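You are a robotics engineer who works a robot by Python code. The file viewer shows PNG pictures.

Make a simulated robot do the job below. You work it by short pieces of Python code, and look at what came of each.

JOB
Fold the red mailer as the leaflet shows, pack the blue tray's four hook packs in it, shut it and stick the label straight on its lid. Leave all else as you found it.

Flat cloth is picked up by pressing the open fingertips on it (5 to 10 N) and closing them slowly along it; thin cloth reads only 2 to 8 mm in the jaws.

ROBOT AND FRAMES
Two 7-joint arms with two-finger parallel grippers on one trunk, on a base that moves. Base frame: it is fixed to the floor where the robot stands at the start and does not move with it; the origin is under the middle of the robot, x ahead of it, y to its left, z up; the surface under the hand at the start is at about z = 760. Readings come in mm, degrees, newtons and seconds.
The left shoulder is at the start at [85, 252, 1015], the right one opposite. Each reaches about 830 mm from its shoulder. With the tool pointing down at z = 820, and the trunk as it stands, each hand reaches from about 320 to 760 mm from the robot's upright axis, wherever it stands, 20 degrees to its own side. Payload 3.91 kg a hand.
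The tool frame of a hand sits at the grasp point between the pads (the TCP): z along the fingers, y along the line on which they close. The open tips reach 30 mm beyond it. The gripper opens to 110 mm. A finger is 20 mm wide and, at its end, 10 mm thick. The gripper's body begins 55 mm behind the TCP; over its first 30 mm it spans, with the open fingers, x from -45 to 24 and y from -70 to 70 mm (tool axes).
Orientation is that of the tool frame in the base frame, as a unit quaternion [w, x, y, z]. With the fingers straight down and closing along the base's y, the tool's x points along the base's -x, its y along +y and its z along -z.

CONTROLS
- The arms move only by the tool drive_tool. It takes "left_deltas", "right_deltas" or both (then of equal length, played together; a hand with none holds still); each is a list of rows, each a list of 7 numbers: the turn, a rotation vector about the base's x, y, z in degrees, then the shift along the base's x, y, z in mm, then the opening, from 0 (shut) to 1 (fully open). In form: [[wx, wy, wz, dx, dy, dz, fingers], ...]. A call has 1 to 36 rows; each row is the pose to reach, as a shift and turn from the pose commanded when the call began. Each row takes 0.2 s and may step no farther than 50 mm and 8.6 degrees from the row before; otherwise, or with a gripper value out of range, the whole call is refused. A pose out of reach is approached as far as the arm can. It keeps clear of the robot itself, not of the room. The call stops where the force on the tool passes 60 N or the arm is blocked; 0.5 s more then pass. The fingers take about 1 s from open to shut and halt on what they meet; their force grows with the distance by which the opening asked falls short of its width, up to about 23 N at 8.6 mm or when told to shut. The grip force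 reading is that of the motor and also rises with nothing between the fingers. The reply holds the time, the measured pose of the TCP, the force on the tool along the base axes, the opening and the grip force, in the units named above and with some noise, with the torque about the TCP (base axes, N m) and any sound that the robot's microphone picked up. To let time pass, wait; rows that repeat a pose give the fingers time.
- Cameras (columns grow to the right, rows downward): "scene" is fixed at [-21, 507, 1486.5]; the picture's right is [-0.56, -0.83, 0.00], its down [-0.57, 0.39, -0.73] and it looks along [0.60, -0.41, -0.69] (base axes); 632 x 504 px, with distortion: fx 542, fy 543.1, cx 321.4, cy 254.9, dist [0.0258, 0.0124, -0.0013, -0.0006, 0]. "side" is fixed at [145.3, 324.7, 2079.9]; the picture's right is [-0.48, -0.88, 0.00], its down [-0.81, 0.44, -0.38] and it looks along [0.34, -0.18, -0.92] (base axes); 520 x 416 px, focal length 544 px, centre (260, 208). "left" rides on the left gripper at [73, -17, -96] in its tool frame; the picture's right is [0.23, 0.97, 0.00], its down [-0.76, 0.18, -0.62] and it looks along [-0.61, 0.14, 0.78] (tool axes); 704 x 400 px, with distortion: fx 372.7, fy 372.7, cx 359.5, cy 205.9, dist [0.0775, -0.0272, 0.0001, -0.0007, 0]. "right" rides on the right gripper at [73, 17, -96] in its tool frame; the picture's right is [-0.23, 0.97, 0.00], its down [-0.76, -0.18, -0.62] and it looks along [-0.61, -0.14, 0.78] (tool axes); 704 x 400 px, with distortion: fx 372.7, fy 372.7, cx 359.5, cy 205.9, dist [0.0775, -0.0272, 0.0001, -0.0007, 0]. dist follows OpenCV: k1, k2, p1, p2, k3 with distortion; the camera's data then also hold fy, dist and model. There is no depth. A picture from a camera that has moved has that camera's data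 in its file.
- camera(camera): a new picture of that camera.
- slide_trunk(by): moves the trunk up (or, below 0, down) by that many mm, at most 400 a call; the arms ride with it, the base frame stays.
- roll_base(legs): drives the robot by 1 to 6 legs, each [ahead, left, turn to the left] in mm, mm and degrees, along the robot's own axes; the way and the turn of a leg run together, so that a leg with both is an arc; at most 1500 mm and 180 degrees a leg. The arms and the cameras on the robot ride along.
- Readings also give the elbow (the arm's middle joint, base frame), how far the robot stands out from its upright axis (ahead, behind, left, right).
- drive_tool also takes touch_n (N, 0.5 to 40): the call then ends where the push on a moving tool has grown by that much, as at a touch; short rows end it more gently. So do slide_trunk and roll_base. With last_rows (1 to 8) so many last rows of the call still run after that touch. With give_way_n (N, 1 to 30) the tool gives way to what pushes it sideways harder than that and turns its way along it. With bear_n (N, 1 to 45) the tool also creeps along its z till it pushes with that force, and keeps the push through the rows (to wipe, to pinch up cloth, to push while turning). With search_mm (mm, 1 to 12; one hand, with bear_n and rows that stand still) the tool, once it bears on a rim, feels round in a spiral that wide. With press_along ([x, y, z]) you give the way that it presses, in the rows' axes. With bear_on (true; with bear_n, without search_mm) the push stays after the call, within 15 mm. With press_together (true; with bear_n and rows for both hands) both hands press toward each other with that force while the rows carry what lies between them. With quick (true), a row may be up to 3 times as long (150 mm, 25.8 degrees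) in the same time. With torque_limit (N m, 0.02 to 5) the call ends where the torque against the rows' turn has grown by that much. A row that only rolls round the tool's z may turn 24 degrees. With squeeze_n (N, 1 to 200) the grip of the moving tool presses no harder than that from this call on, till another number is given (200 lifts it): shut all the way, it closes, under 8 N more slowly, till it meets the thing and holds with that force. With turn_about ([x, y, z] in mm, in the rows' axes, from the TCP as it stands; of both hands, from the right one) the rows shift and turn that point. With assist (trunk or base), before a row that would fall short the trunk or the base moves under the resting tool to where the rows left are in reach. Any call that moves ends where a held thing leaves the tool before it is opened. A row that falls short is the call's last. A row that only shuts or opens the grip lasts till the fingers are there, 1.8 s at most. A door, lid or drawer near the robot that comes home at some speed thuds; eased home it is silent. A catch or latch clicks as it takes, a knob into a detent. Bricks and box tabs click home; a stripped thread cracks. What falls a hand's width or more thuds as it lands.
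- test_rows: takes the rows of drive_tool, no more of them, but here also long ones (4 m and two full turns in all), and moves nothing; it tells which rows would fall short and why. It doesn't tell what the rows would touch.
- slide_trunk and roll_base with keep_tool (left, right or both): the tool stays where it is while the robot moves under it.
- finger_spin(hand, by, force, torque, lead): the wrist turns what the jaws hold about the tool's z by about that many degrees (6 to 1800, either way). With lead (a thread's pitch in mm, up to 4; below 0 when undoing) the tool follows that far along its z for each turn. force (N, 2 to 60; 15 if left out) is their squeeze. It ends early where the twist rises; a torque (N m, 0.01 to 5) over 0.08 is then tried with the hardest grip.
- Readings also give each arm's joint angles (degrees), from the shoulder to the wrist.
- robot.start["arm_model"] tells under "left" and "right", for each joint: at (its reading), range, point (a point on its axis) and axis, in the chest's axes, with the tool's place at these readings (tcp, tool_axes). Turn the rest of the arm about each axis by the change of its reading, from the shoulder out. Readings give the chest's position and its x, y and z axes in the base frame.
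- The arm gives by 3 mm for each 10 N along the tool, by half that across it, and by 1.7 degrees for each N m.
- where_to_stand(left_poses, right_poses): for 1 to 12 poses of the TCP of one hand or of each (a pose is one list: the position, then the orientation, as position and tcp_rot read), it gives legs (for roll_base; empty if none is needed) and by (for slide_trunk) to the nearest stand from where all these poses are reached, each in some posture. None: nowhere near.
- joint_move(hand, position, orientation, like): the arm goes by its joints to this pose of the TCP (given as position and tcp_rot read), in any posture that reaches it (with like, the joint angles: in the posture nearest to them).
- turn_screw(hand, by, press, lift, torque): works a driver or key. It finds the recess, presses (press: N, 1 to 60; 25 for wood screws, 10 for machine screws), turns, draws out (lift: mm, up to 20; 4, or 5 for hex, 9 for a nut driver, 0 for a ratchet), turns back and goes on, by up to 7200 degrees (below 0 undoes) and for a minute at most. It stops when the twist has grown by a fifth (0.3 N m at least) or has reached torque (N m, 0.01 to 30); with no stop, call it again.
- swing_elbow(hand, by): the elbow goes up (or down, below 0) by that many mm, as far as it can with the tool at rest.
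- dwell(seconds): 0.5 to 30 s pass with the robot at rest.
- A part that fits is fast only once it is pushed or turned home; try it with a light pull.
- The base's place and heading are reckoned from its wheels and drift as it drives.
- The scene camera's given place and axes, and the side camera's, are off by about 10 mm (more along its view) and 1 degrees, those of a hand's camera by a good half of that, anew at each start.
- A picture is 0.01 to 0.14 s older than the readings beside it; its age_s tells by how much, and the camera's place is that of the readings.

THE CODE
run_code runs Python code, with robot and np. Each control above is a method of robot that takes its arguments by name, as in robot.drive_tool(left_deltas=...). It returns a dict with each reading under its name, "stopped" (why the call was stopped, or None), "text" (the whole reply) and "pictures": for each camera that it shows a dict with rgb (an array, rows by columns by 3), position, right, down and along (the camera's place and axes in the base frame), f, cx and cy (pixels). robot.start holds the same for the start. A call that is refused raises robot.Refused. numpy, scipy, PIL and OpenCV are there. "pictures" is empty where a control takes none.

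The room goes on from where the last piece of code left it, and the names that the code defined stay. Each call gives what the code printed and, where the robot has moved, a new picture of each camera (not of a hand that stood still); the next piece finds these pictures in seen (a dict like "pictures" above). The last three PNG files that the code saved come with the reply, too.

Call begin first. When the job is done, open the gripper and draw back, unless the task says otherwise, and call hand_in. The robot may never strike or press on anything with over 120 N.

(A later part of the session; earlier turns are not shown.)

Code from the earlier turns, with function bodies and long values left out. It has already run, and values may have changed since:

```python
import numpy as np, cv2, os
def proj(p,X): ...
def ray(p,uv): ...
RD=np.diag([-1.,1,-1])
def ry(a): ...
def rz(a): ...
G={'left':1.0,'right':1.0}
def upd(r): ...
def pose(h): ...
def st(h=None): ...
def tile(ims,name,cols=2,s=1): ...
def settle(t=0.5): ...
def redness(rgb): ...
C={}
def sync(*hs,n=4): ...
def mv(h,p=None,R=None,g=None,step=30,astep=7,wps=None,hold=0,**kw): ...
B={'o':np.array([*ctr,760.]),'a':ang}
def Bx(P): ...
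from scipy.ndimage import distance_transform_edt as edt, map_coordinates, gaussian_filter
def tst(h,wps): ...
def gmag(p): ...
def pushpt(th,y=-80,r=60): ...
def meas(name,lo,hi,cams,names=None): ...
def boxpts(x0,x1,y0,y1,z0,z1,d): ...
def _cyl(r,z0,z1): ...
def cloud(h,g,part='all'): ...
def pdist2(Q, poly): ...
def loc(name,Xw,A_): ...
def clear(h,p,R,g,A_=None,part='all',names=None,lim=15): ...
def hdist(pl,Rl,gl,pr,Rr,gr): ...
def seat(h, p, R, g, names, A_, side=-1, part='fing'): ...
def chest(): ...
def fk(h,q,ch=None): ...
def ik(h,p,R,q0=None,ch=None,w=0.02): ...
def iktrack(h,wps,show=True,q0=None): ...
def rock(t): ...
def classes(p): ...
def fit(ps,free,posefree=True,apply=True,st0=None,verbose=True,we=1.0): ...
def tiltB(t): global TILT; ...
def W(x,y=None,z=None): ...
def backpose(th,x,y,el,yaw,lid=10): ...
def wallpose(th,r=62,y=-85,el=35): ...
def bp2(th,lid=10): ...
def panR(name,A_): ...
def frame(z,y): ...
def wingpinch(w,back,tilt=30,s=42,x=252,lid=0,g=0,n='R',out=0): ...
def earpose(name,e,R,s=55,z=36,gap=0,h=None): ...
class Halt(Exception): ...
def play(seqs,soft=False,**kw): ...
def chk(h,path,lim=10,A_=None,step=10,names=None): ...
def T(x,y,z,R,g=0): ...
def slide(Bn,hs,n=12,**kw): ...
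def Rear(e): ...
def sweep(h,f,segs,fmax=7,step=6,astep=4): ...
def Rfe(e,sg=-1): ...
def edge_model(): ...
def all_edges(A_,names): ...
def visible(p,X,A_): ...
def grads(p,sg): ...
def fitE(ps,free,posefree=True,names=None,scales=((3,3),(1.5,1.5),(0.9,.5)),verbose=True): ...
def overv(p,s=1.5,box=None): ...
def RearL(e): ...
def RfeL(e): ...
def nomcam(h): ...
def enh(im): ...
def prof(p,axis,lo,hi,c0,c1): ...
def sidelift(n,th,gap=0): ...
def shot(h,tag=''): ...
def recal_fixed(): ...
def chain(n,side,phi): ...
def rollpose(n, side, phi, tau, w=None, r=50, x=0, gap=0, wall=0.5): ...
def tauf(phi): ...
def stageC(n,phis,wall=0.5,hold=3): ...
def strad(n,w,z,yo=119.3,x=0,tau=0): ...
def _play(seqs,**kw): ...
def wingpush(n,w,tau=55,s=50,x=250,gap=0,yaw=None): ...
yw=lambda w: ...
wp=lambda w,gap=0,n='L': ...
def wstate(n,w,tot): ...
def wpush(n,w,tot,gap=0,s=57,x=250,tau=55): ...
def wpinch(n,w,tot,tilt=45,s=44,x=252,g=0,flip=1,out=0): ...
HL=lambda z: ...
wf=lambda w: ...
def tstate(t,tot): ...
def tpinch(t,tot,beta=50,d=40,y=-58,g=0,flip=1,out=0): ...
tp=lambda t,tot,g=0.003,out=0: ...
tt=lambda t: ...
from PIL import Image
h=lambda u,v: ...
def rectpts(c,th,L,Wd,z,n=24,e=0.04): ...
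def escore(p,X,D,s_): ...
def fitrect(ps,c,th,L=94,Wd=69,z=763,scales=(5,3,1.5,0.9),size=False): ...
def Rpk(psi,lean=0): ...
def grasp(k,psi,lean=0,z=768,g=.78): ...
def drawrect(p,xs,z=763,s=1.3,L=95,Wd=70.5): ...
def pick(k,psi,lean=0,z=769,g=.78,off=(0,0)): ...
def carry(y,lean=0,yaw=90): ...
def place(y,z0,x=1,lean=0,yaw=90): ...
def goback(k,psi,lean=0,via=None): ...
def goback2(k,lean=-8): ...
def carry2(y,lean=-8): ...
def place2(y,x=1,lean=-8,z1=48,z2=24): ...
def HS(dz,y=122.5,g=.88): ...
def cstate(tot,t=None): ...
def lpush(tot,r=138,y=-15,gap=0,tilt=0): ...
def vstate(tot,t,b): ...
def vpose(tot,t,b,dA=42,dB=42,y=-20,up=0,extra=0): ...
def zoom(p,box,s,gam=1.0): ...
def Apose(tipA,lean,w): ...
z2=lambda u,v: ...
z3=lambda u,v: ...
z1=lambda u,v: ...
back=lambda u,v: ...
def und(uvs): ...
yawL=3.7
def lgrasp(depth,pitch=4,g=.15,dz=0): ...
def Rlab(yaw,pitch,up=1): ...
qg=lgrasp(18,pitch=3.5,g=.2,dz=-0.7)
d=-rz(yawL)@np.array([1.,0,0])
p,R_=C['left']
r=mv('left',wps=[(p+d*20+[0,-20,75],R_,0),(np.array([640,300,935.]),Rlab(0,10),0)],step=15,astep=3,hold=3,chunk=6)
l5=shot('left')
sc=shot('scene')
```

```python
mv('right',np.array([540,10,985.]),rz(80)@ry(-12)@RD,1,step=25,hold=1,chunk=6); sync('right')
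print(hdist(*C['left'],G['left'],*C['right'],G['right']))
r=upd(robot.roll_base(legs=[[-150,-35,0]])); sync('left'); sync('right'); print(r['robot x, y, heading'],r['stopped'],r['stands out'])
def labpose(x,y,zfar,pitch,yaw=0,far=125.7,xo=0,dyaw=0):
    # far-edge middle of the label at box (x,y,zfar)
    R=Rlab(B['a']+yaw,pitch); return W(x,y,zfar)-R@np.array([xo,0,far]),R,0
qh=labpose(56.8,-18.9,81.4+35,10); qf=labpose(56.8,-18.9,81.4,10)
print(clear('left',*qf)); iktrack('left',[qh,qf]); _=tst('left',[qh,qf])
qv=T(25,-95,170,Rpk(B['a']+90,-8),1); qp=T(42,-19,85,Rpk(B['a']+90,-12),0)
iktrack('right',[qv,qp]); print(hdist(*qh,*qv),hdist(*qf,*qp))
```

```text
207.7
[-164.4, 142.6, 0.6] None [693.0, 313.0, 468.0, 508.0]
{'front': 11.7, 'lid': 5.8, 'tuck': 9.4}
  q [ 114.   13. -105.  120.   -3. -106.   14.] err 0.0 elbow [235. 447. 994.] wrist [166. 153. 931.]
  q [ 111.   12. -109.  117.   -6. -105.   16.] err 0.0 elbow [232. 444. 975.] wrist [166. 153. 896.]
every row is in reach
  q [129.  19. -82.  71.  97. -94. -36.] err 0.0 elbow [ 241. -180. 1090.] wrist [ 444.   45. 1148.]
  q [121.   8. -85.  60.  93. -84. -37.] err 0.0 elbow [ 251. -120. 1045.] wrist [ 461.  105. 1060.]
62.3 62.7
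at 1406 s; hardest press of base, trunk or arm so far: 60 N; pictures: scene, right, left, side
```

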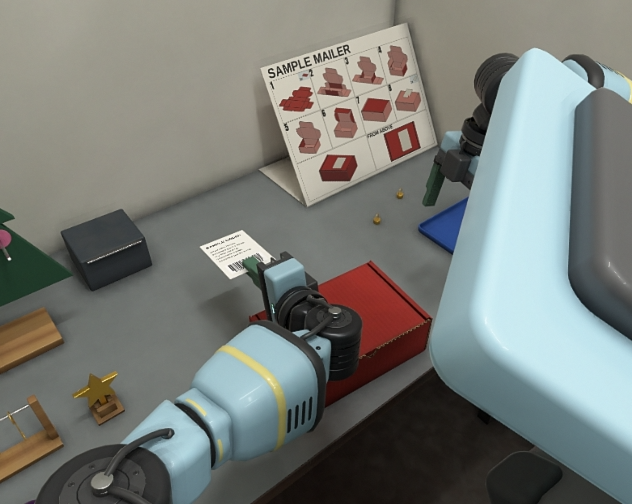

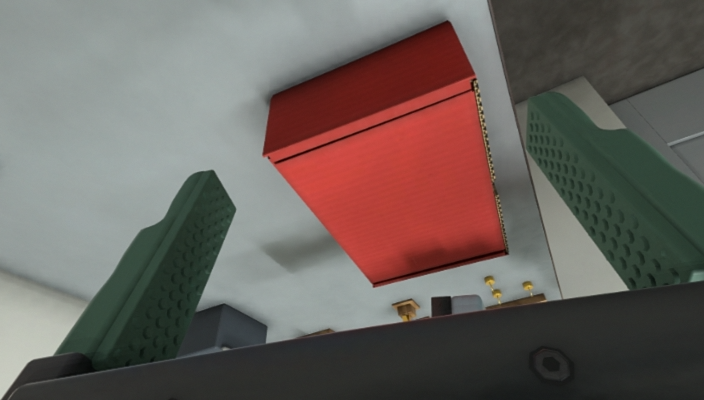

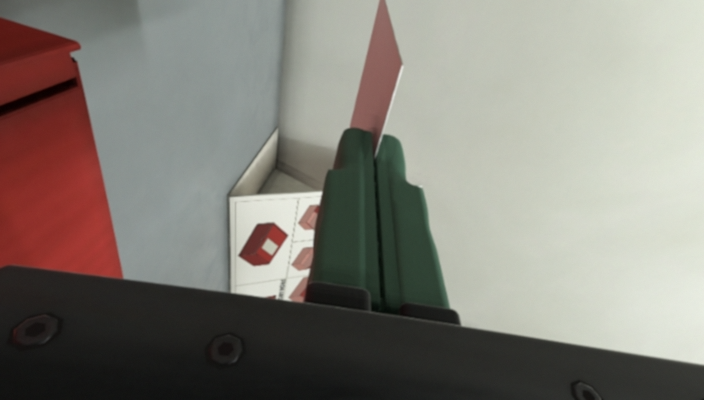

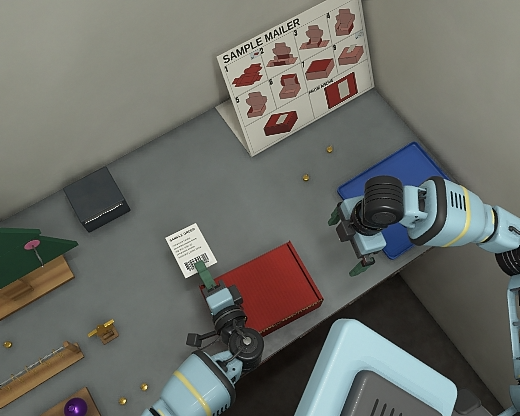

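```python
mv('right',C['right'][0]+[60,10,0],C['right'][1],1,step=25,hold=1,chunk=6); sync('right')
r=upd(robot.roll_base(legs=[[-88,0,0]])); sync('left'); sync('right'); print(r['robot x, y, heading'],r['stopped'],r['stands out'])
pr=shot('right'); fitE([pr],[])
qh=labpose(56.8,-18.9,81.4+40,10); qf=labpose(56.8,-18.9,81.4,10)
path=[(np.r_[qh[0][:2]+[5,30],935],qh[1],0),qh]
chk('left',path,lim=25); iktrack('left',path+[qf])
qv=T(25,-110,165,Rpk(B['a']+75,-14),1); qp=T(42,-19,85,Rpk(B['a']+55,-28),0)
iktrack('right',[qv,qp]); print(hdist(*qh,*qv),hdist(*qf,*qp),hdist(*path[0],*C['right'],1),clear('right',*qp))
```

```text
[-252.0, 145.4, 0.7] None [693.0, 313.0, 468.0, 464.0]
fitE 492 o [422.2 171.5 760. ] a -0.2 {}
clear {}
  q [ 120.   20. -102.  110.    3.  -88.   11.] err 0.0 elbow [ 144.  484. 1031.] wrist [173. 184. 968.]
  q [ 116.   14. -104.  105.    0.  -90.   13.] err 0.0 elbow [ 149.  453. 1010.] wrist [168. 154. 936.]
  q [ 113.   13. -106.  102.   -4.  -88.   16.] err 0.0 elbow [146. 448. 988.] wrist [168. 154. 896.]
  q [128.   9. -81.  40.  95. -90. -42.] err 0.0 elbow [ 161. -126. 1087.] wrist [ 433.   10. 1138.]
  q [118.   8. -82.  52.  87. -66. -12.] err 0.0 elbow [ 162. -122. 1028.] wrist [ 405.   68. 1039.]
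59.1 35.3 116.6 {'lid': 0.0}
at 1415 s; hardest press of base, trunk or arm so far: 60 N; pictures: scene, right, left, side
```

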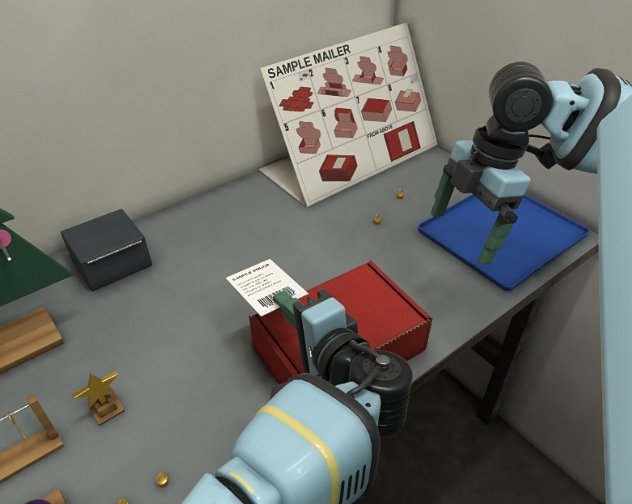

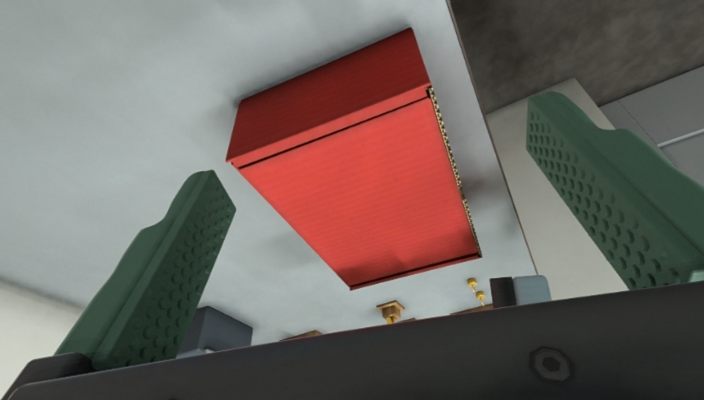

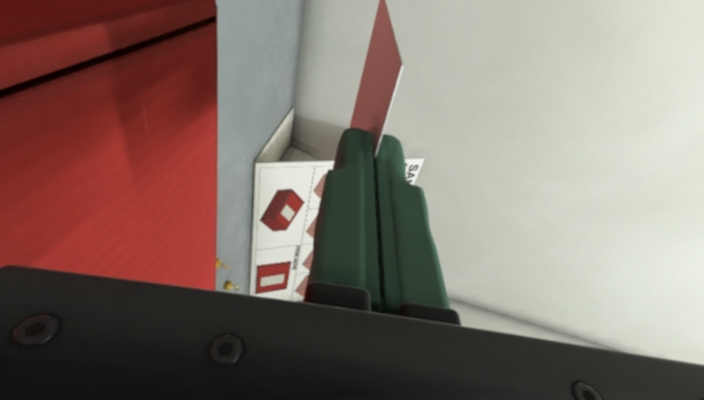

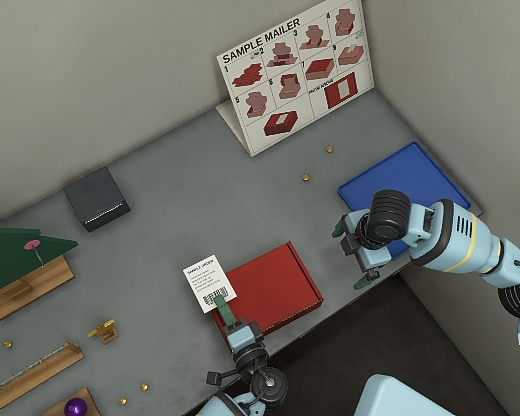

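```python
mv('left',wps=path,step=15,hold=2,chunk=8); sync('left'); mv('left',*qh,step=5,hold=3); st('left')
Rv2=rz(B['a'])@ry(-12)@rz(90)@RD; qv=T(22,-100,178,Rv2,1)
iktrack('right',[qv]); print(hdist(*qh,*qv))
mv('right',*qv,step=20,hold=4,chunk=6); sync('right')
v1=shot('right'); v1L=pose('left'); v1l=shot('left')
Image.fromarray(zoom(v1,(100,0,620,330),3,.9)).save('p0.png')
```

```text
left p [354.8 152.1 903. ] z [ 0.98 -0.   -0.18] y [ 0.18 -0.    0.98] F [0.3, 0.1, -0.1] T [-0.01, 0.0, -0.05] w 0.0 gf 21.8 J [116.0, 13.9, -103.2, 104.8, -0.2, -89.7, 12.6] el [150.4, 450.8, 1007.0]
t 1421.1 stopped None
  q [131.   8. -87.  51.  86. -90. -46.] err 0.0 elbow [ 160. -119. 1105.] wrist [ 398.   72. 1153.]
55.6
at 1426 s; hardest press of base, trunk or arm so far: 60 N; pictures: scene, right, left, side, p0.png
```

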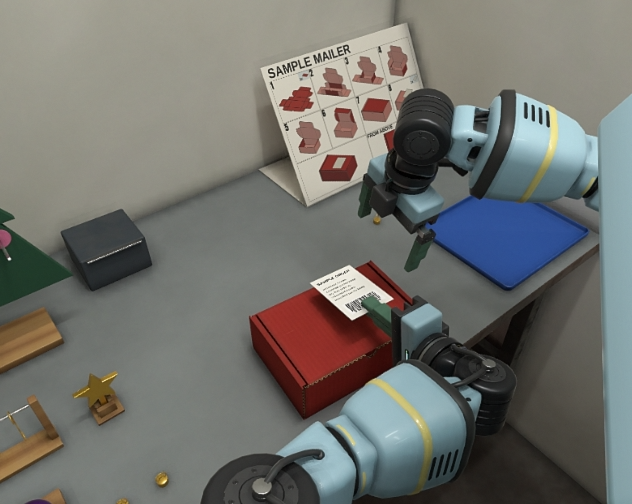

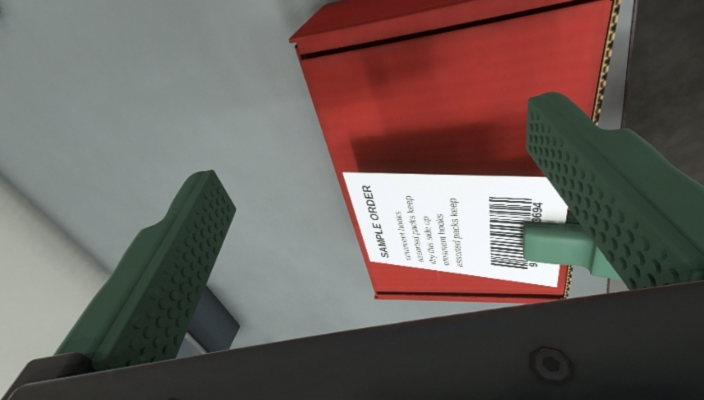

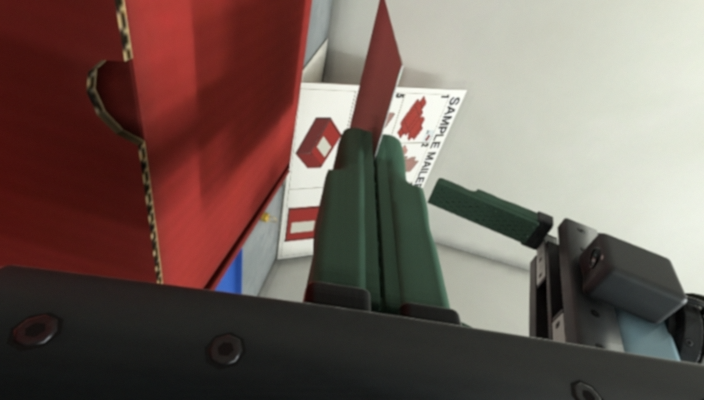

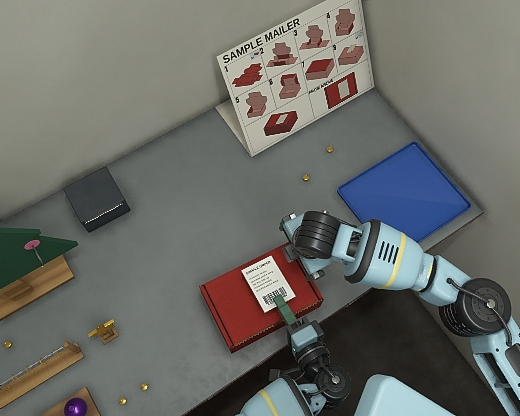

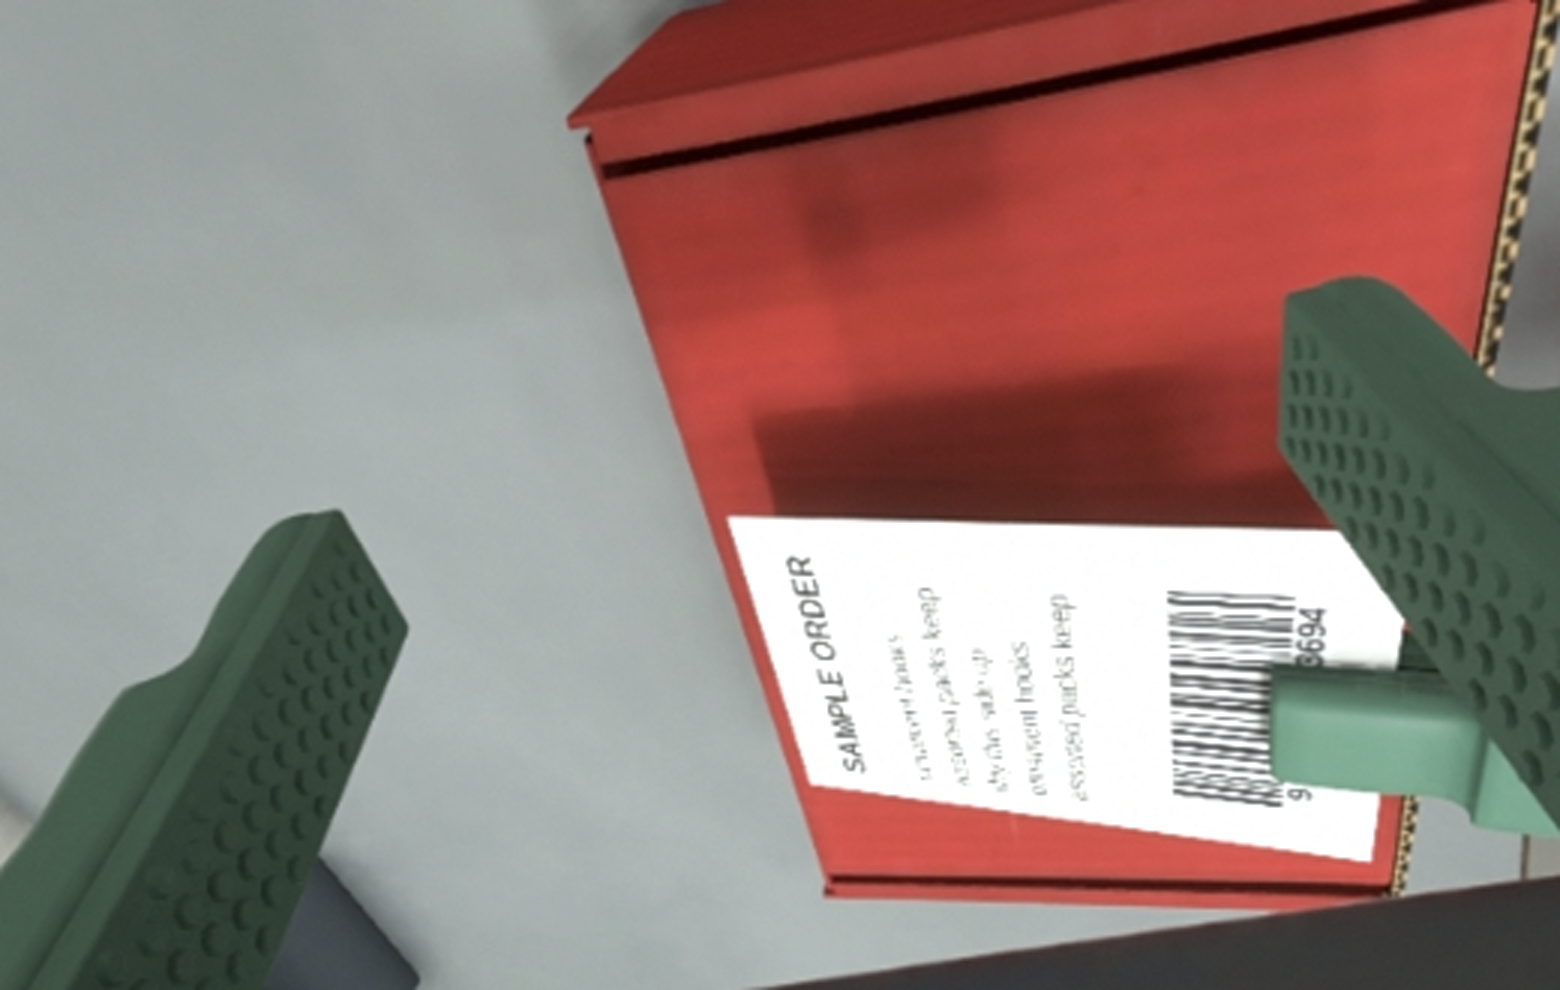

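```python
def planehit(p,uv,P0,n):
    v=ray(p,uv); t=((P0-p['position'])@n)/(v@n); return p['position']+v*t[:,None]
def edgeline(p,P0,P1,out,n,kind,rng=5,N=30,t0=.08,t1=.92):
    # kind: feature image falls (toward 'out') most steeply at the edge; 'dark' = dark line centre
    f=p['rgb'].astype(float)
    img={'white':f[...,1],'red':redness(p['rgb']),'dark':f[...,0]}[kind]; img=gaussian_filter(img,.6); pts=[]
    s=np.linspace(-rng,rng,int(rng*10)+1)
    for t in np.linspace(t0,t1,N):
        X=P0+(P1-P0)*t+s[:,None]*out; uv=proj(p,X)
        if uv.min()<1 or uv[:,0].max()>702 or uv[:,1].max()>398: continue
        v=map_coordinates(img,[uv[:,1],uv[:,0]],order=3 if False else 1)
        if kind=='dark': w=np.maximum(np.median(v)*.75-v,0)**2; ok=w.max()>0
        else:
            g=-np.gradient(v); w=np.maximum(g-.5*g.max(),0); i=np.argmax(g); w[np.abs(s-s[i])>1.6]=0; ok=(v.max()-v.min())>(90 if kind=='white' else .15) and g.max()>0
        if ok and w.sum()>0: pts.append((t,(w*s).sum()/w.sum()))
    pts=np.array(pts)
    if len(pts)<6: return None
    best=None
    for i in range(len(pts)):
        for j in range(i+3,len(pts)):
            a=(pts[j,1]-pts[i,1])/(pts[j,0]-pts[i,0]); m=np.abs(pts[i,1]+a*(pts[:,0]-pts[i,0])-pts[:,1])<.3
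            if best is None or m.sum()>best.sum(): best=m
    c=np.polyfit(pts[best,0]-.5,pts[best,1],1); return round(c[1],2),round(np.degrees(c[0]/np.linalg.norm(P1-P0)),2),int(best.sum())
def lidmeas(p,z=81.2):
    Rb=rz(B['a']); ex,ey,ez=Rb.T; o={}
    o['back']=edgeline(p,W(79,-107,z),W(79,107,z),ex,ez,'red')
    o['gapR']=edgeline(p,W(-74,-108,z-.5),W(78,-108,z-.5),-ey,ez,'dark')
    o['gapL']=edgeline(p,W(-74,108,z-.5),W(78,108,z-.5),ey,ez,'dark')
    return o
def labmeas(p,cor):
    nR,nL,fL,fR=cor; u=(fR-nR)/np.linalg.norm(fR-nR); v=(nL-nR)/np.linalg.norm(nL-nR); n=np.cross(u,v)
    return {'far':edgeline(p,fR,fL,u,n,'white'),'R':edgeline(p,nR,fR,-v,n,'white'),'L':edgeline(p,nL,fL,v,n,'white'),'near':edgeline(p,nR,nL,-u,n,'white',rng=4)}
def labcor(pR,z0=12,xo=0):
    p,R=pR; return [p+R@np.array(c) for c in ([xo-38,0,z0],[xo+38,0,z0],[xo+38,0,z0+113.7],[xo-38,0,z0+113.7])]
print(lidmeas(v1)); print(labmeas(v1,labcor(v1L)))
q10=labpose(56.8,-18.9,81.4+10,10); mv('left',*q10,step=6,hold=4); st('left')
qv2=T(5,-45,190,rz(B['a'])@ry(-8)@rz(90)@RD,1); iktrack('right',[qv2]); print(hdist(*q10,*qv2))
v2=shot('right'); v2L=pose('left'); print(lidmeas(v2)); print(labmeas(v2,labcor(v2L)))
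mv('right',*qv2,step=15,hold=4); sync('right'); settle(.5)
v3=shot('right'); v3L=pose('left'); print(lidmeas(v3)); print(labmeas(v3,labcor(v3L)))
print([Bx(c).round(1) for c in labcor(v3L)])
Image.fromarray(zoom(v3,(100,0,620,330),2.5,.9)).save('p0.png')
```

```text
{'back': (np.float64(1.11), np.float64(0.12), 30), 'gapR': (np.float64(1.46), np.float64(0.09), 26), 'gapL': (np.float64(1.61), np.float64(-0.13), 30)}
{'far': (np.float64(2.53), np.float64(0.14), 30), 'R': (np.float64(-2.8), np.float64(0.28), 29), 'L': (np.float64(3.66), np.float64(-0.28), 30), 'near': (np.float64(-1.61), np.float64(0.08), 11)}
left p [354.1 150.4 873.3] z [ 0.98 -0.   -0.18] y [ 0.18 -0.    0.98] F [-0.4, 0.2, 0.8] T [0.01, 0.0, -0.02] w 0.0 gf 21.8 J [113.5, 13.2, -105.6, 102.8, -3.1, -89.1, 15.1] el [148.4, 447.4, 989.7]
t 1427.5 stopped None
  q [132.  -3. -84.  39.  86. -95. -48.] err 0.0 elbow [ 155.  -57. 1111.] wrist [ 396.  127. 1168.]
46.7
{'back': (np.float64(1.16), np.float64(0.1), 30), 'gapR': (np.float64(1.52), np.float64(0.09), 26), 'gapL': (np.float64(1.66), np.float64(-0.15), 30)}
{'far': (np.float64(1.87), np.float64(0.13), 30), 'R': (np.float64(-4.06), np.float64(0.19), 27), 'L': (np.float64(4.61), np.float64(-0.09), 17), 'near': None}
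{'back': (np.float64(0.92), np.float64(0.15), 29), 'gapR': None, 'gapL': (np.float64(1.01), np.float64(-0.05), 30)}
{'far': (np.float64(1.57), np.float64(0.16), 30), 'R': (np.float64(-3.57), np.float64(0.16), 30), 'L': (np.float64(4.08), np.float64(-0.11), 30), 'near': (np.float64(-0.72), np.float64(-0.15), 18)}
[array([-56.3, -59.3, 111.2]), array([-56.2,  16.7, 111.2]), array([55.7, 16.6, 91.2]), array([ 55.7, -59.4,  91.3])]
at 1432 s; hardest press of base, trunk or arm so far: 60 N; pictures: scene, right, left, side, p0.png
```

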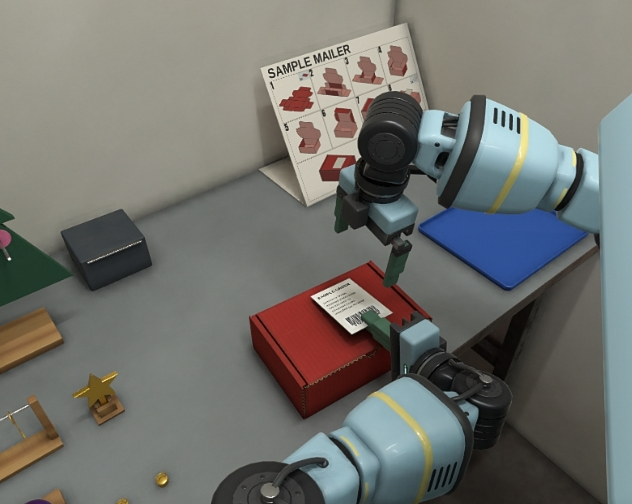

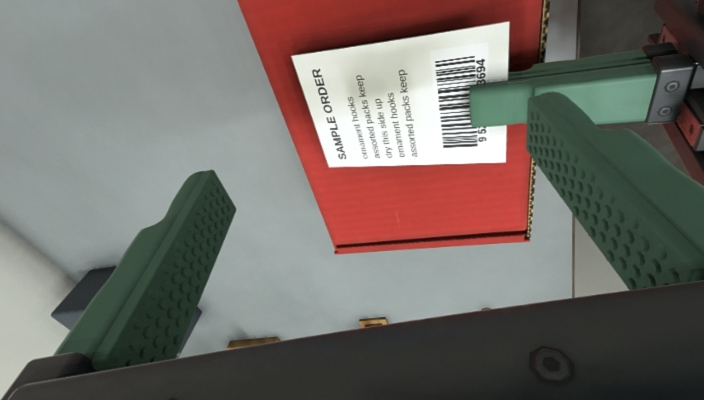

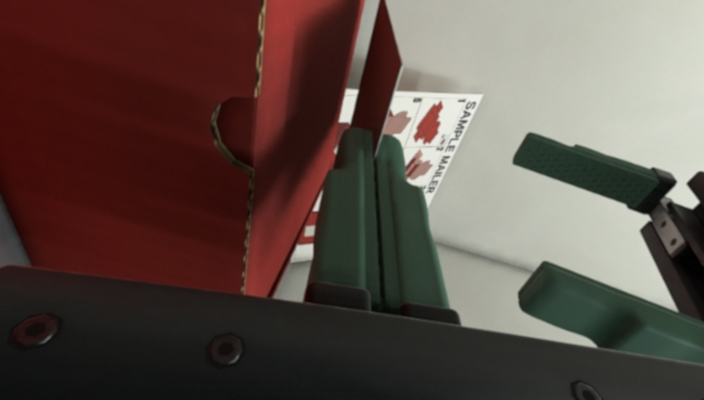

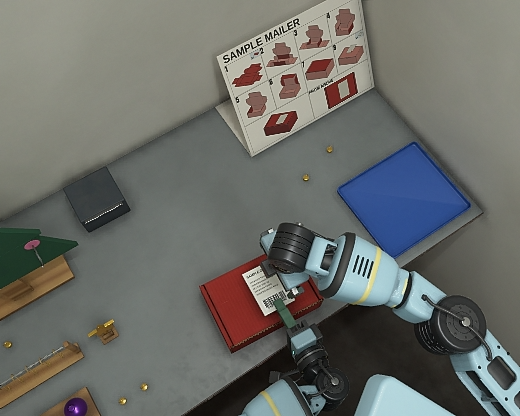

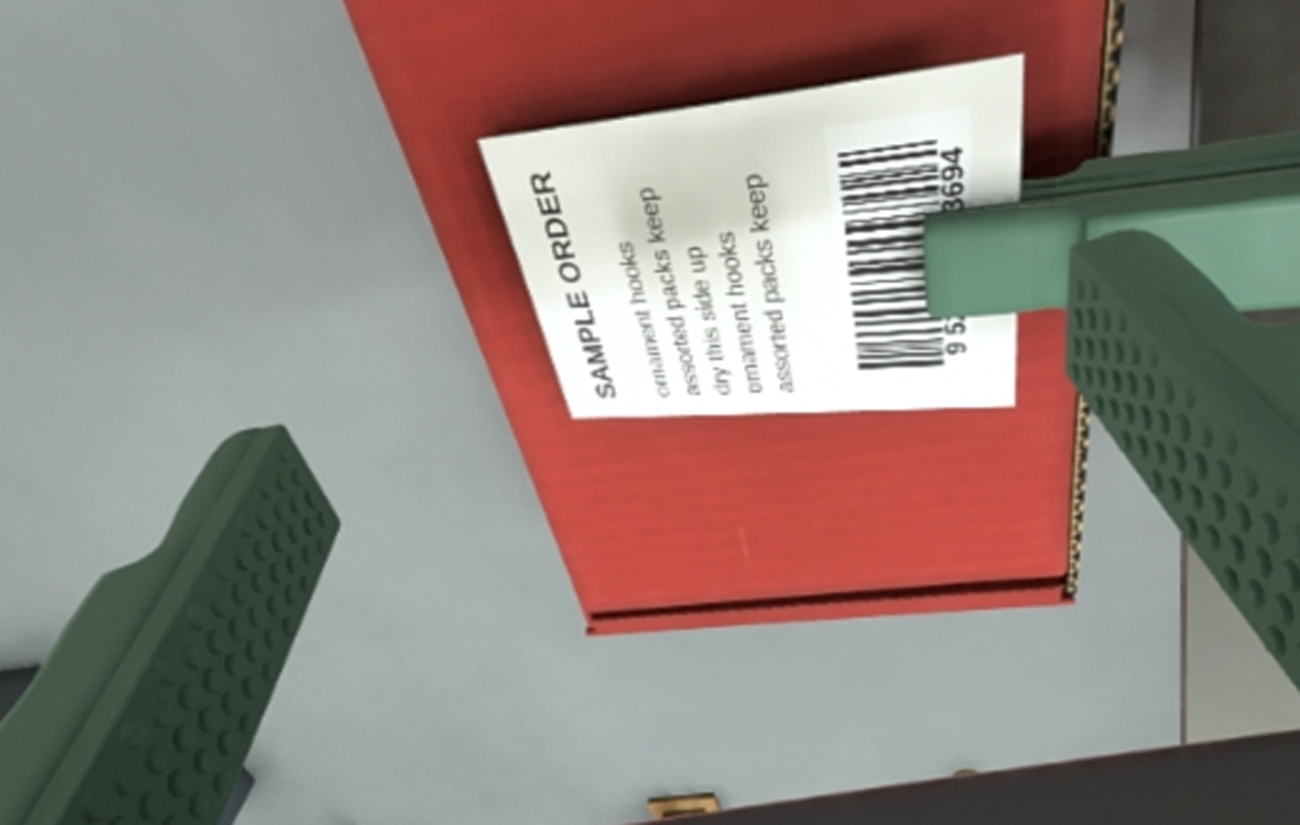

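```python
sync('left')
def farmid(pR): return Bx(pR[0]+pR[1]@np.array([0,0,125.7]))
print(farmid(pose('left')))
YT=-22.9; XT=55.6
q3=labpose(XT,YT,81.4+3.5,8.2); r=mv('left',*q3,step=3,astep=1,hold=4); settle(.5); st('left'); print(farmid(pose('left')), clear('left',*pose('left'),0))
v4=shot('right'); v4L=pose('left'); lm=lidmeas(v4); bm=labmeas(v4,labcor(v4L,xo=3.8,z0=13.1)); print(lm); print(bm)
print([Bx(c).round(1) for c in labcor(v4L,xo=3.8,z0=13.1)])
l6=shot('left'); Image.fromarray(zoom(l6,(230,0,480,260),4,.7)).save('p0.png')
```

```text
[ 55.68 -21.41  91.26]
left p [353.6 149.2 862.8] z [ 0.99 -0.01 -0.14] y [0.14 0.   0.99] F [0.4, 0.9, -0.6] T [-0.02, 0.06, 0.0] w 0.0 gf 21.9 J [112.0, 12.4, -106.8, 101.2, -6.2, -89.2, 16.6] el [144.5, 445.3, 983.4]
t 1436.0 stopped None
[ 55.84 -23.03  84.87] {'front': 10.7, 'lid': 5.6, 'tuck': 8.6}
{'back': (np.float64(0.91), np.float64(0.16), 29), 'gapR': None, 'gapL': (np.float64(1.0), np.float64(-0.04), 30)}
{'far': (np.float64(0.54), np.float64(0.06), 30), 'R': (np.float64(1.37), np.float64(0.01), 30), 'L': (np.float64(-1.06), np.float64(-0.17), 30), 'near': (np.float64(-0.12), np.float64(0.07), 18)}
[array([-55.7, -56.8, 101.1]), array([-55.5,  19.2, 100.7]), array([57.1, 18.8, 84.5]), array([ 56.8, -57.2,  84.9])]
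at 1436 s; hardest press of base, trunk or arm so far: 60 N; pictures: scene, left, side, p0.png
```

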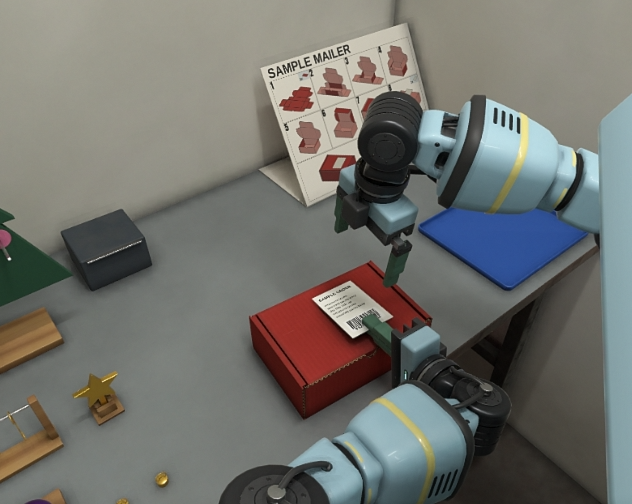

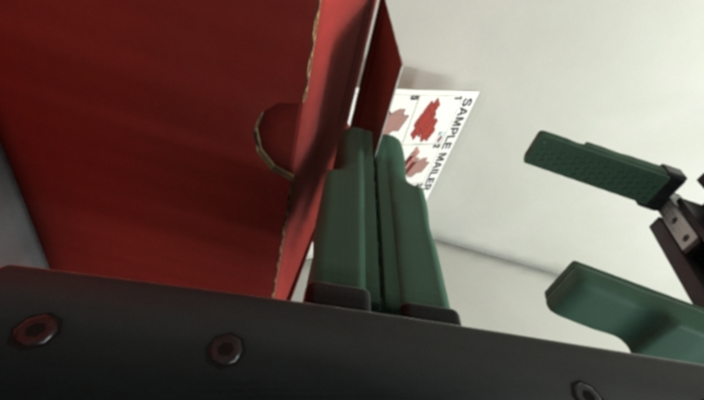

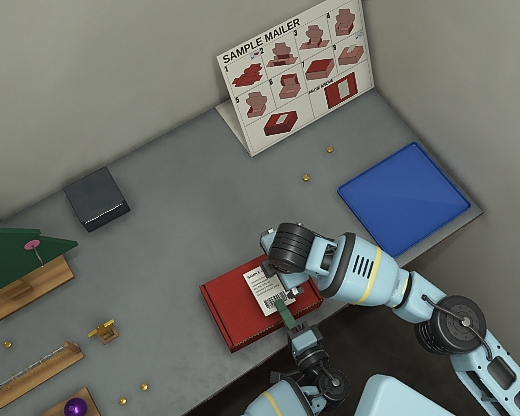

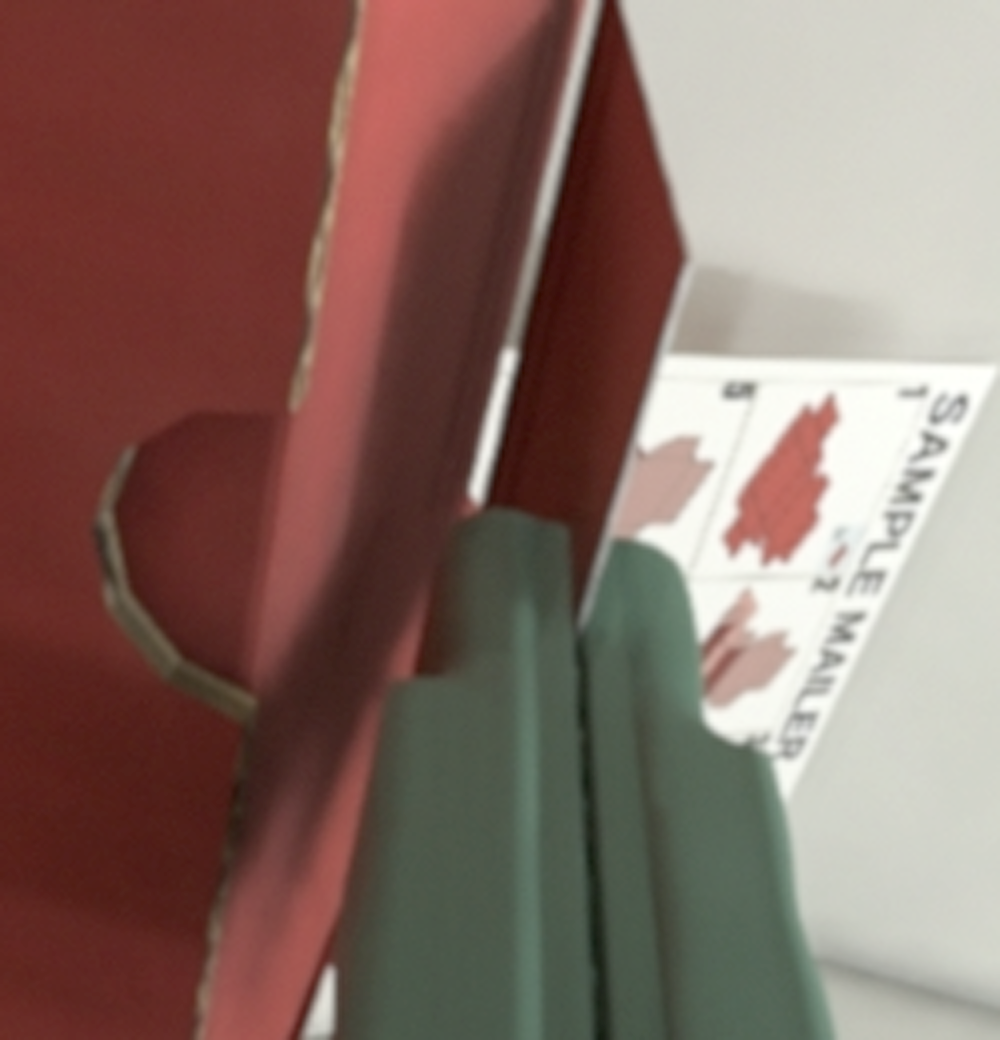

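```python
YT=-22.2; XT=55.3
for z in (2,1,0,-1,-2):
    r=mv('left',*labpose(XT,YT,81.4+z,8.2),step=1,hold=4); print(z,farmid(pose('left')),r['left_force'],r['left_wrist_torque'],r.get('heard'))
    if r['left_wrist_torque'][1]<-0.07 or r['left_force'][2]>2: break
v4=shot('right'); v4L=pose('left'); print(lidmeas(v4)); print(labmeas(v4,labcor(v4L,xo=3.8,z0=13.1)))
print([Bx(c).round(1) for c in labcor(v4L,xo=3.8,z0=13.1)])
l6=shot('left'); tile([zoom(l6,(280,0,450,200),4,.7),zoom(v4,(250,0,560,270),3,.9)],'p0.png',2,1)
```

```text
2 [ 55.74 -23.13  82.97] [0.2, 0.1, -1.2] [0.01, 0.01, -0.03] None
1 [ 56.09 -21.26  82.84] [0.0, -0.4, -0.4] [-0.01, -0.08, -0.04] None
{'back': (np.float64(0.98), np.float64(0.17), 29), 'gapR': None, 'gapL': (np.float64(1.03), np.float64(-0.04), 30)}
{'far': (np.float64(0.83), np.float64(0.33), 30), 'R': (np.float64(2.21), np.float64(0.21), 30), 'L': (np.float64(-1.99), np.float64(-0.31), 30), 'near': (np.float64(-0.66), np.float64(-0.27), 19)}
[array([-55.4, -55.4,  98.8]), array([-55.4,  20.6,  98.3]), array([57.2, 20.5, 82.4]), array([ 57.2, -55.5,  82.9])]
at 1438 s; hardest press of base, trunk or arm so far: 60 N; pictures: scene, side, p0.png
```

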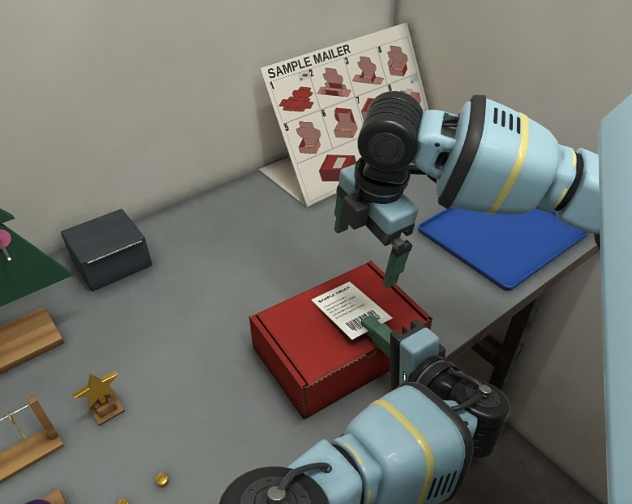

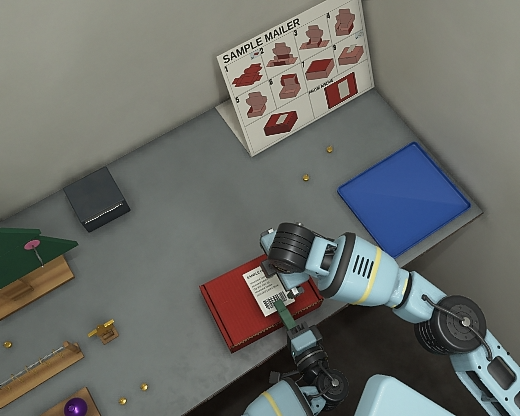

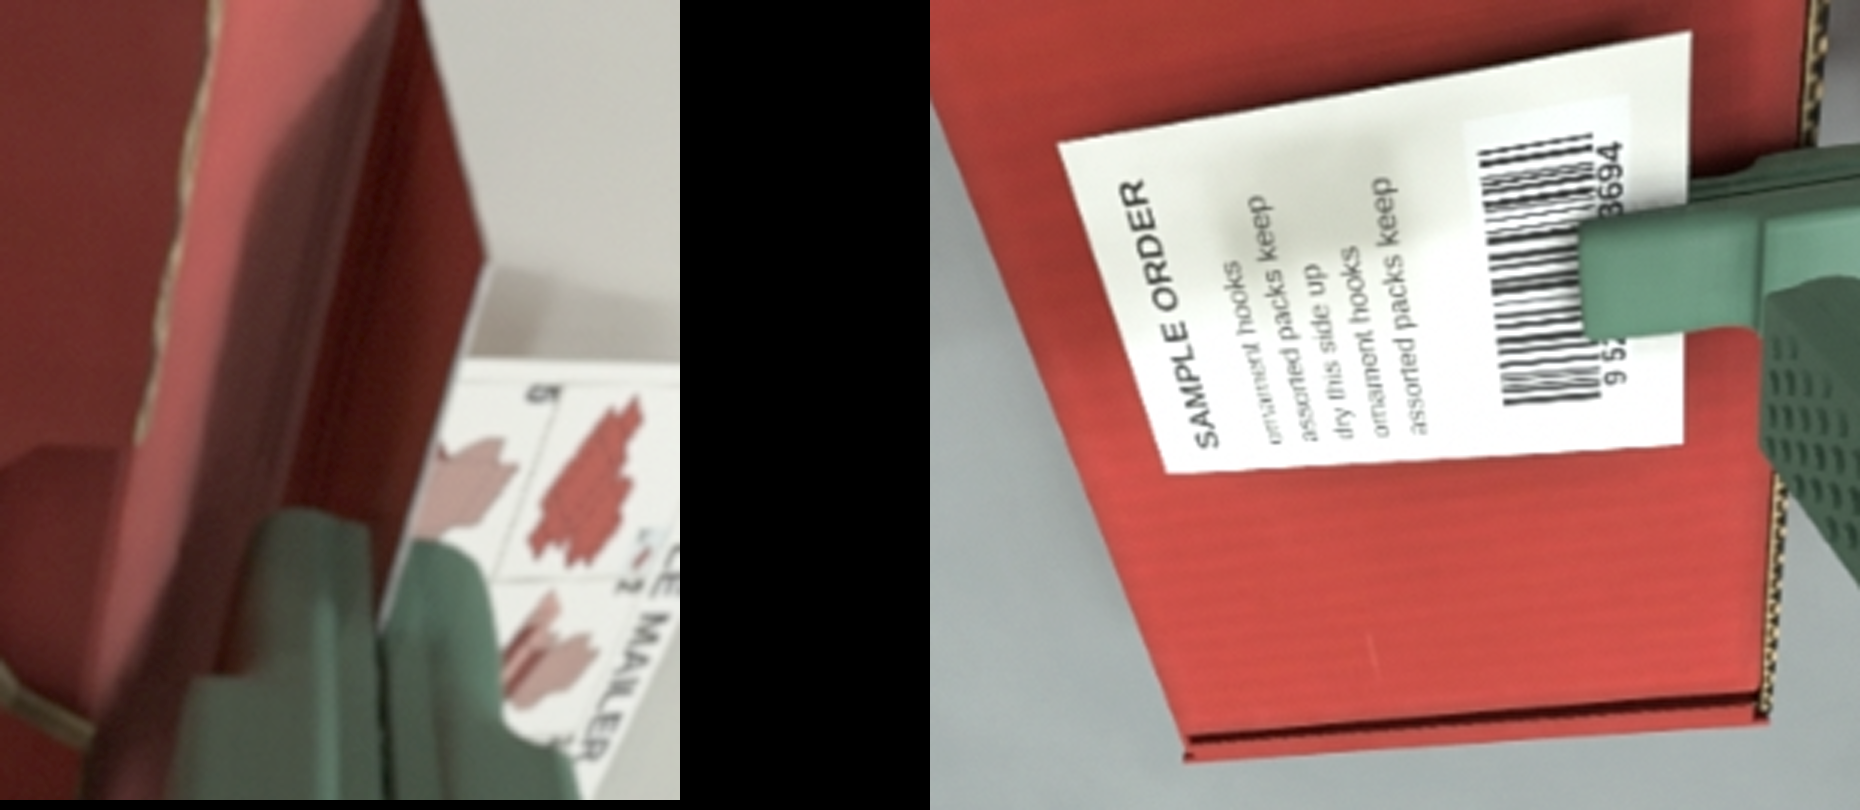

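```python
Rp_=Rpk(B['a']+60,-24)
def pressp(x,y,z,R=None):
    R=Rp_ if R is None else R; X=cloud('right',0,'fing')@R.T; m=X[:,2]<X[:,2].min()+.4; return W(x,y,z)-X[m].mean(0)-[0,0,X[:,2].min()-X[m,2].mean()],R,0
qa=pressp(43,-19.5,130); qb=pressp(43,-19.5,91)
print(hdist(*C['left'],0,*qa),hdist(*C['left'],0,*pressp(43,-19.5,84))); iktrack('right',[qa,qb])
mv('right',*C['right'],0,hold=3)
mv('right',wps=[qa,qb],step=15,astep=4,hold=3); sync('right')
r=mv('right',*pressp(43,-19.5,80),step=1,touch_n=2.5); print(r['right_force'],r['left_force'],r['left_wrist_torque'])
p,R_=pose('right'); X=cloud('right',0,'fing')@R_.T+p; print(Bx(X[np.argmin(X[:,2])]).round(1))
r=settle(1); print(r['right_force'],r['left_force'],r['left_wrist_torque'],r.get('heard'))
```

```text
76.3 48.4
  q [122.   0. -76.  37.  88. -76. -24.] err 0.0 elbow [ 162.  -76. 1059.] wrist [ 425.   82. 1095.]
  q [119.   1. -77.  38.  87. -73. -24.] err 0.0 elbow [ 162.  -79. 1038.] wrist [ 425.   82. 1056.]
STOP stopped in row 10 (right hand): the force on the tool changed by as much as was asked; the commanded pose now lies on the row's line, as far along as the tool got
EXTRA {'stopped in row 10 (right hand)': "the force on the tool changed by as much as was asked; the commanded pose now lies on the row's line, as far along as the tool got"}
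[0.8, 0.6, 1.3] [0.3, 0.5, 0.3] [0.03, -0.05, -0.03]
[ 51.8 -24.2  85.2]
[1.2, 0.3, 1.2] [-0.4, -0.3, 0.9] [0.05, -0.03, 0.02] None
at 1449 s; hardest press of base, trunk or arm so far: 60 N; pictures: scene, right, side
```

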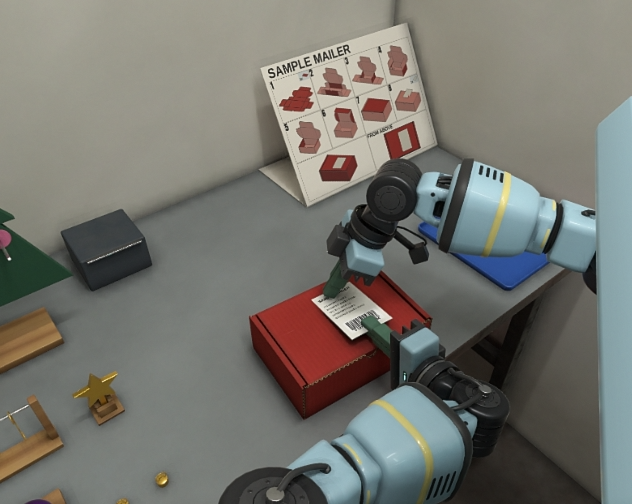

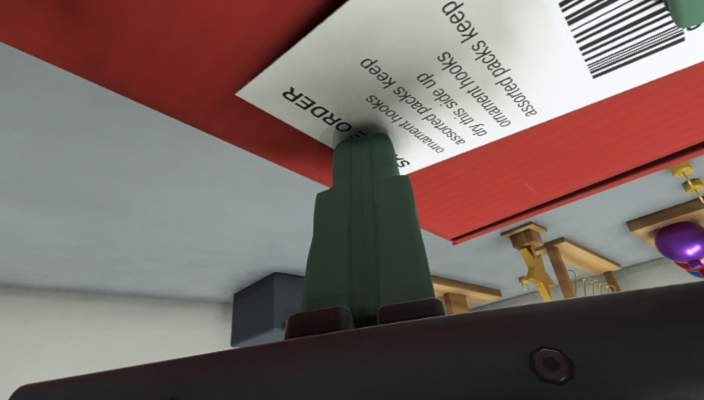

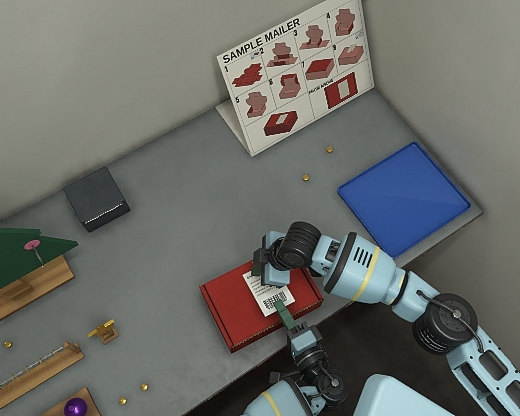

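```python
def rdown(dz,hold=3):
    p,R=C['right']; r=mv('right',p-[0,0,dz],R,0,step=1,hold=hold,soft=True); r=settle(.6); print('R',r['right_force'],'L',r['left_force'],r['left_wrist_torque'],r.get('heard')); return r
sync('right'); r=rdown(1.2)
if r['right_force'][2]<2.5: r=rdown(.8)
p,R_=C['left']; r=mv('left',p+[0,0,.7],R_,6/110,hold=5,soft=True); print('open',r['left_width'],r['stopped'],r.get('heard'))
r=settle(.6); print('R',r['right_force'],'L',r['left_force'])
if r['right_force'][2]<2.5: r=rdown(.8)
l6=shot('left'); v5=shot('right'); tile([zoom(l6,(280,0,450,200),4,.7),zoom(v5,(200,0,704,270),2,.9)],'p0.png',2,1)
```

```text
R [-0.9, -2.0, 1.6] L [0.1, 1.5, -0.6] [0.07, -0.03, 0.03] None
R [-1.9, 0.9, 1.4] L [1.2, 1.1, 0.7] [0.07, -0.02, 0.07] None
open 5.8 None None
R [0.6, -0.7, 0.9] L [-0.4, 0.2, -0.5]
R [0.0, 0.6, 2.0] L [0.1, -0.3, 0.5] [0.02, 0.0, 0.02] None
at 1458 s; hardest press of base, trunk or arm so far: 60 N; pictures: scene, left, side
```

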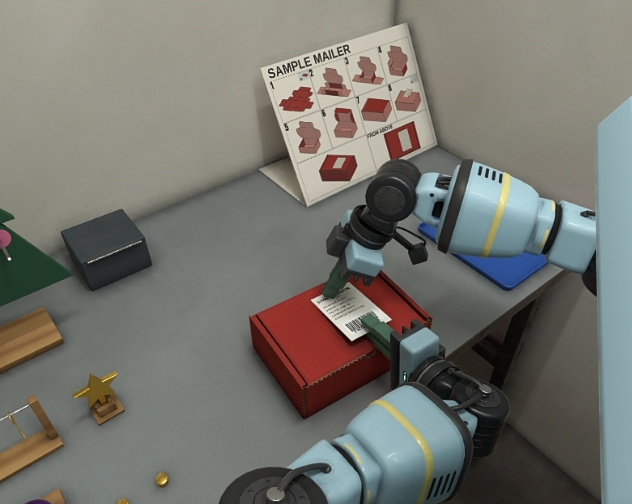

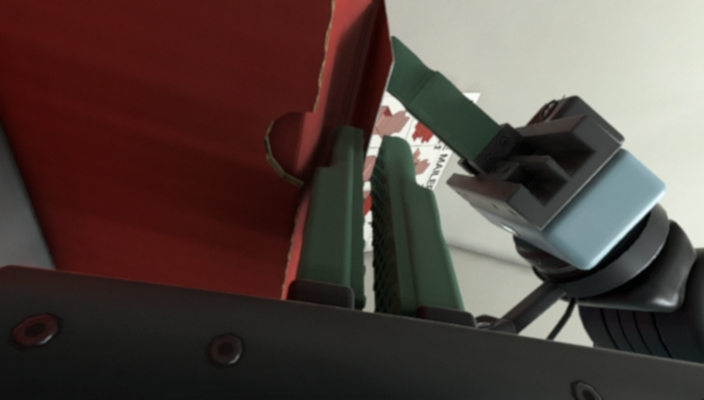

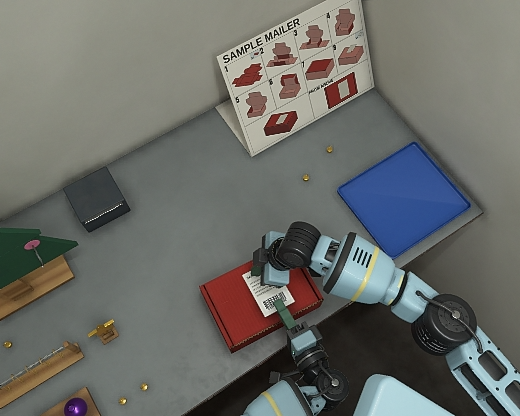

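```python
p,R_=C['left']; ex=rz(B['a'])@np.array([1.,0,0])
r=mv('left',p-ex*10+[0,0,.5],R_,G['left'],step=1.5,hold=2,soft=True); print(r['right_force'],r['left_force'],r['stopped'],r.get('heard')); va=shot('right')
r=mv('left',p-ex*26+[0,0,1.5],R_,G['left'],step=1.5,hold=3,soft=True); print(r['right_force'],r['left_force'],r['stopped'],r.get('heard'))
l6=shot('left'); vb=shot('right'); tile([zoom(l6,(230,0,450,200),3,.7),zoom(v5,(200,0,704,270),1.8,.9),zoom(va,(200,0,704,270),1.8,.9),zoom(vb,(200,0,704,270),1.8,.9)],'p0.png',2,1)
```

```text
[0.3, -0.2, 1.1] [-0.3, 0.4, -0.5] None None
[-0.6, 1.0, 0.1] [0.6, -0.1, -0.1] None None
at 1463 s; hardest press of base, trunk or arm so far: 60 N; pictures: scene, left, side, p0.png
```

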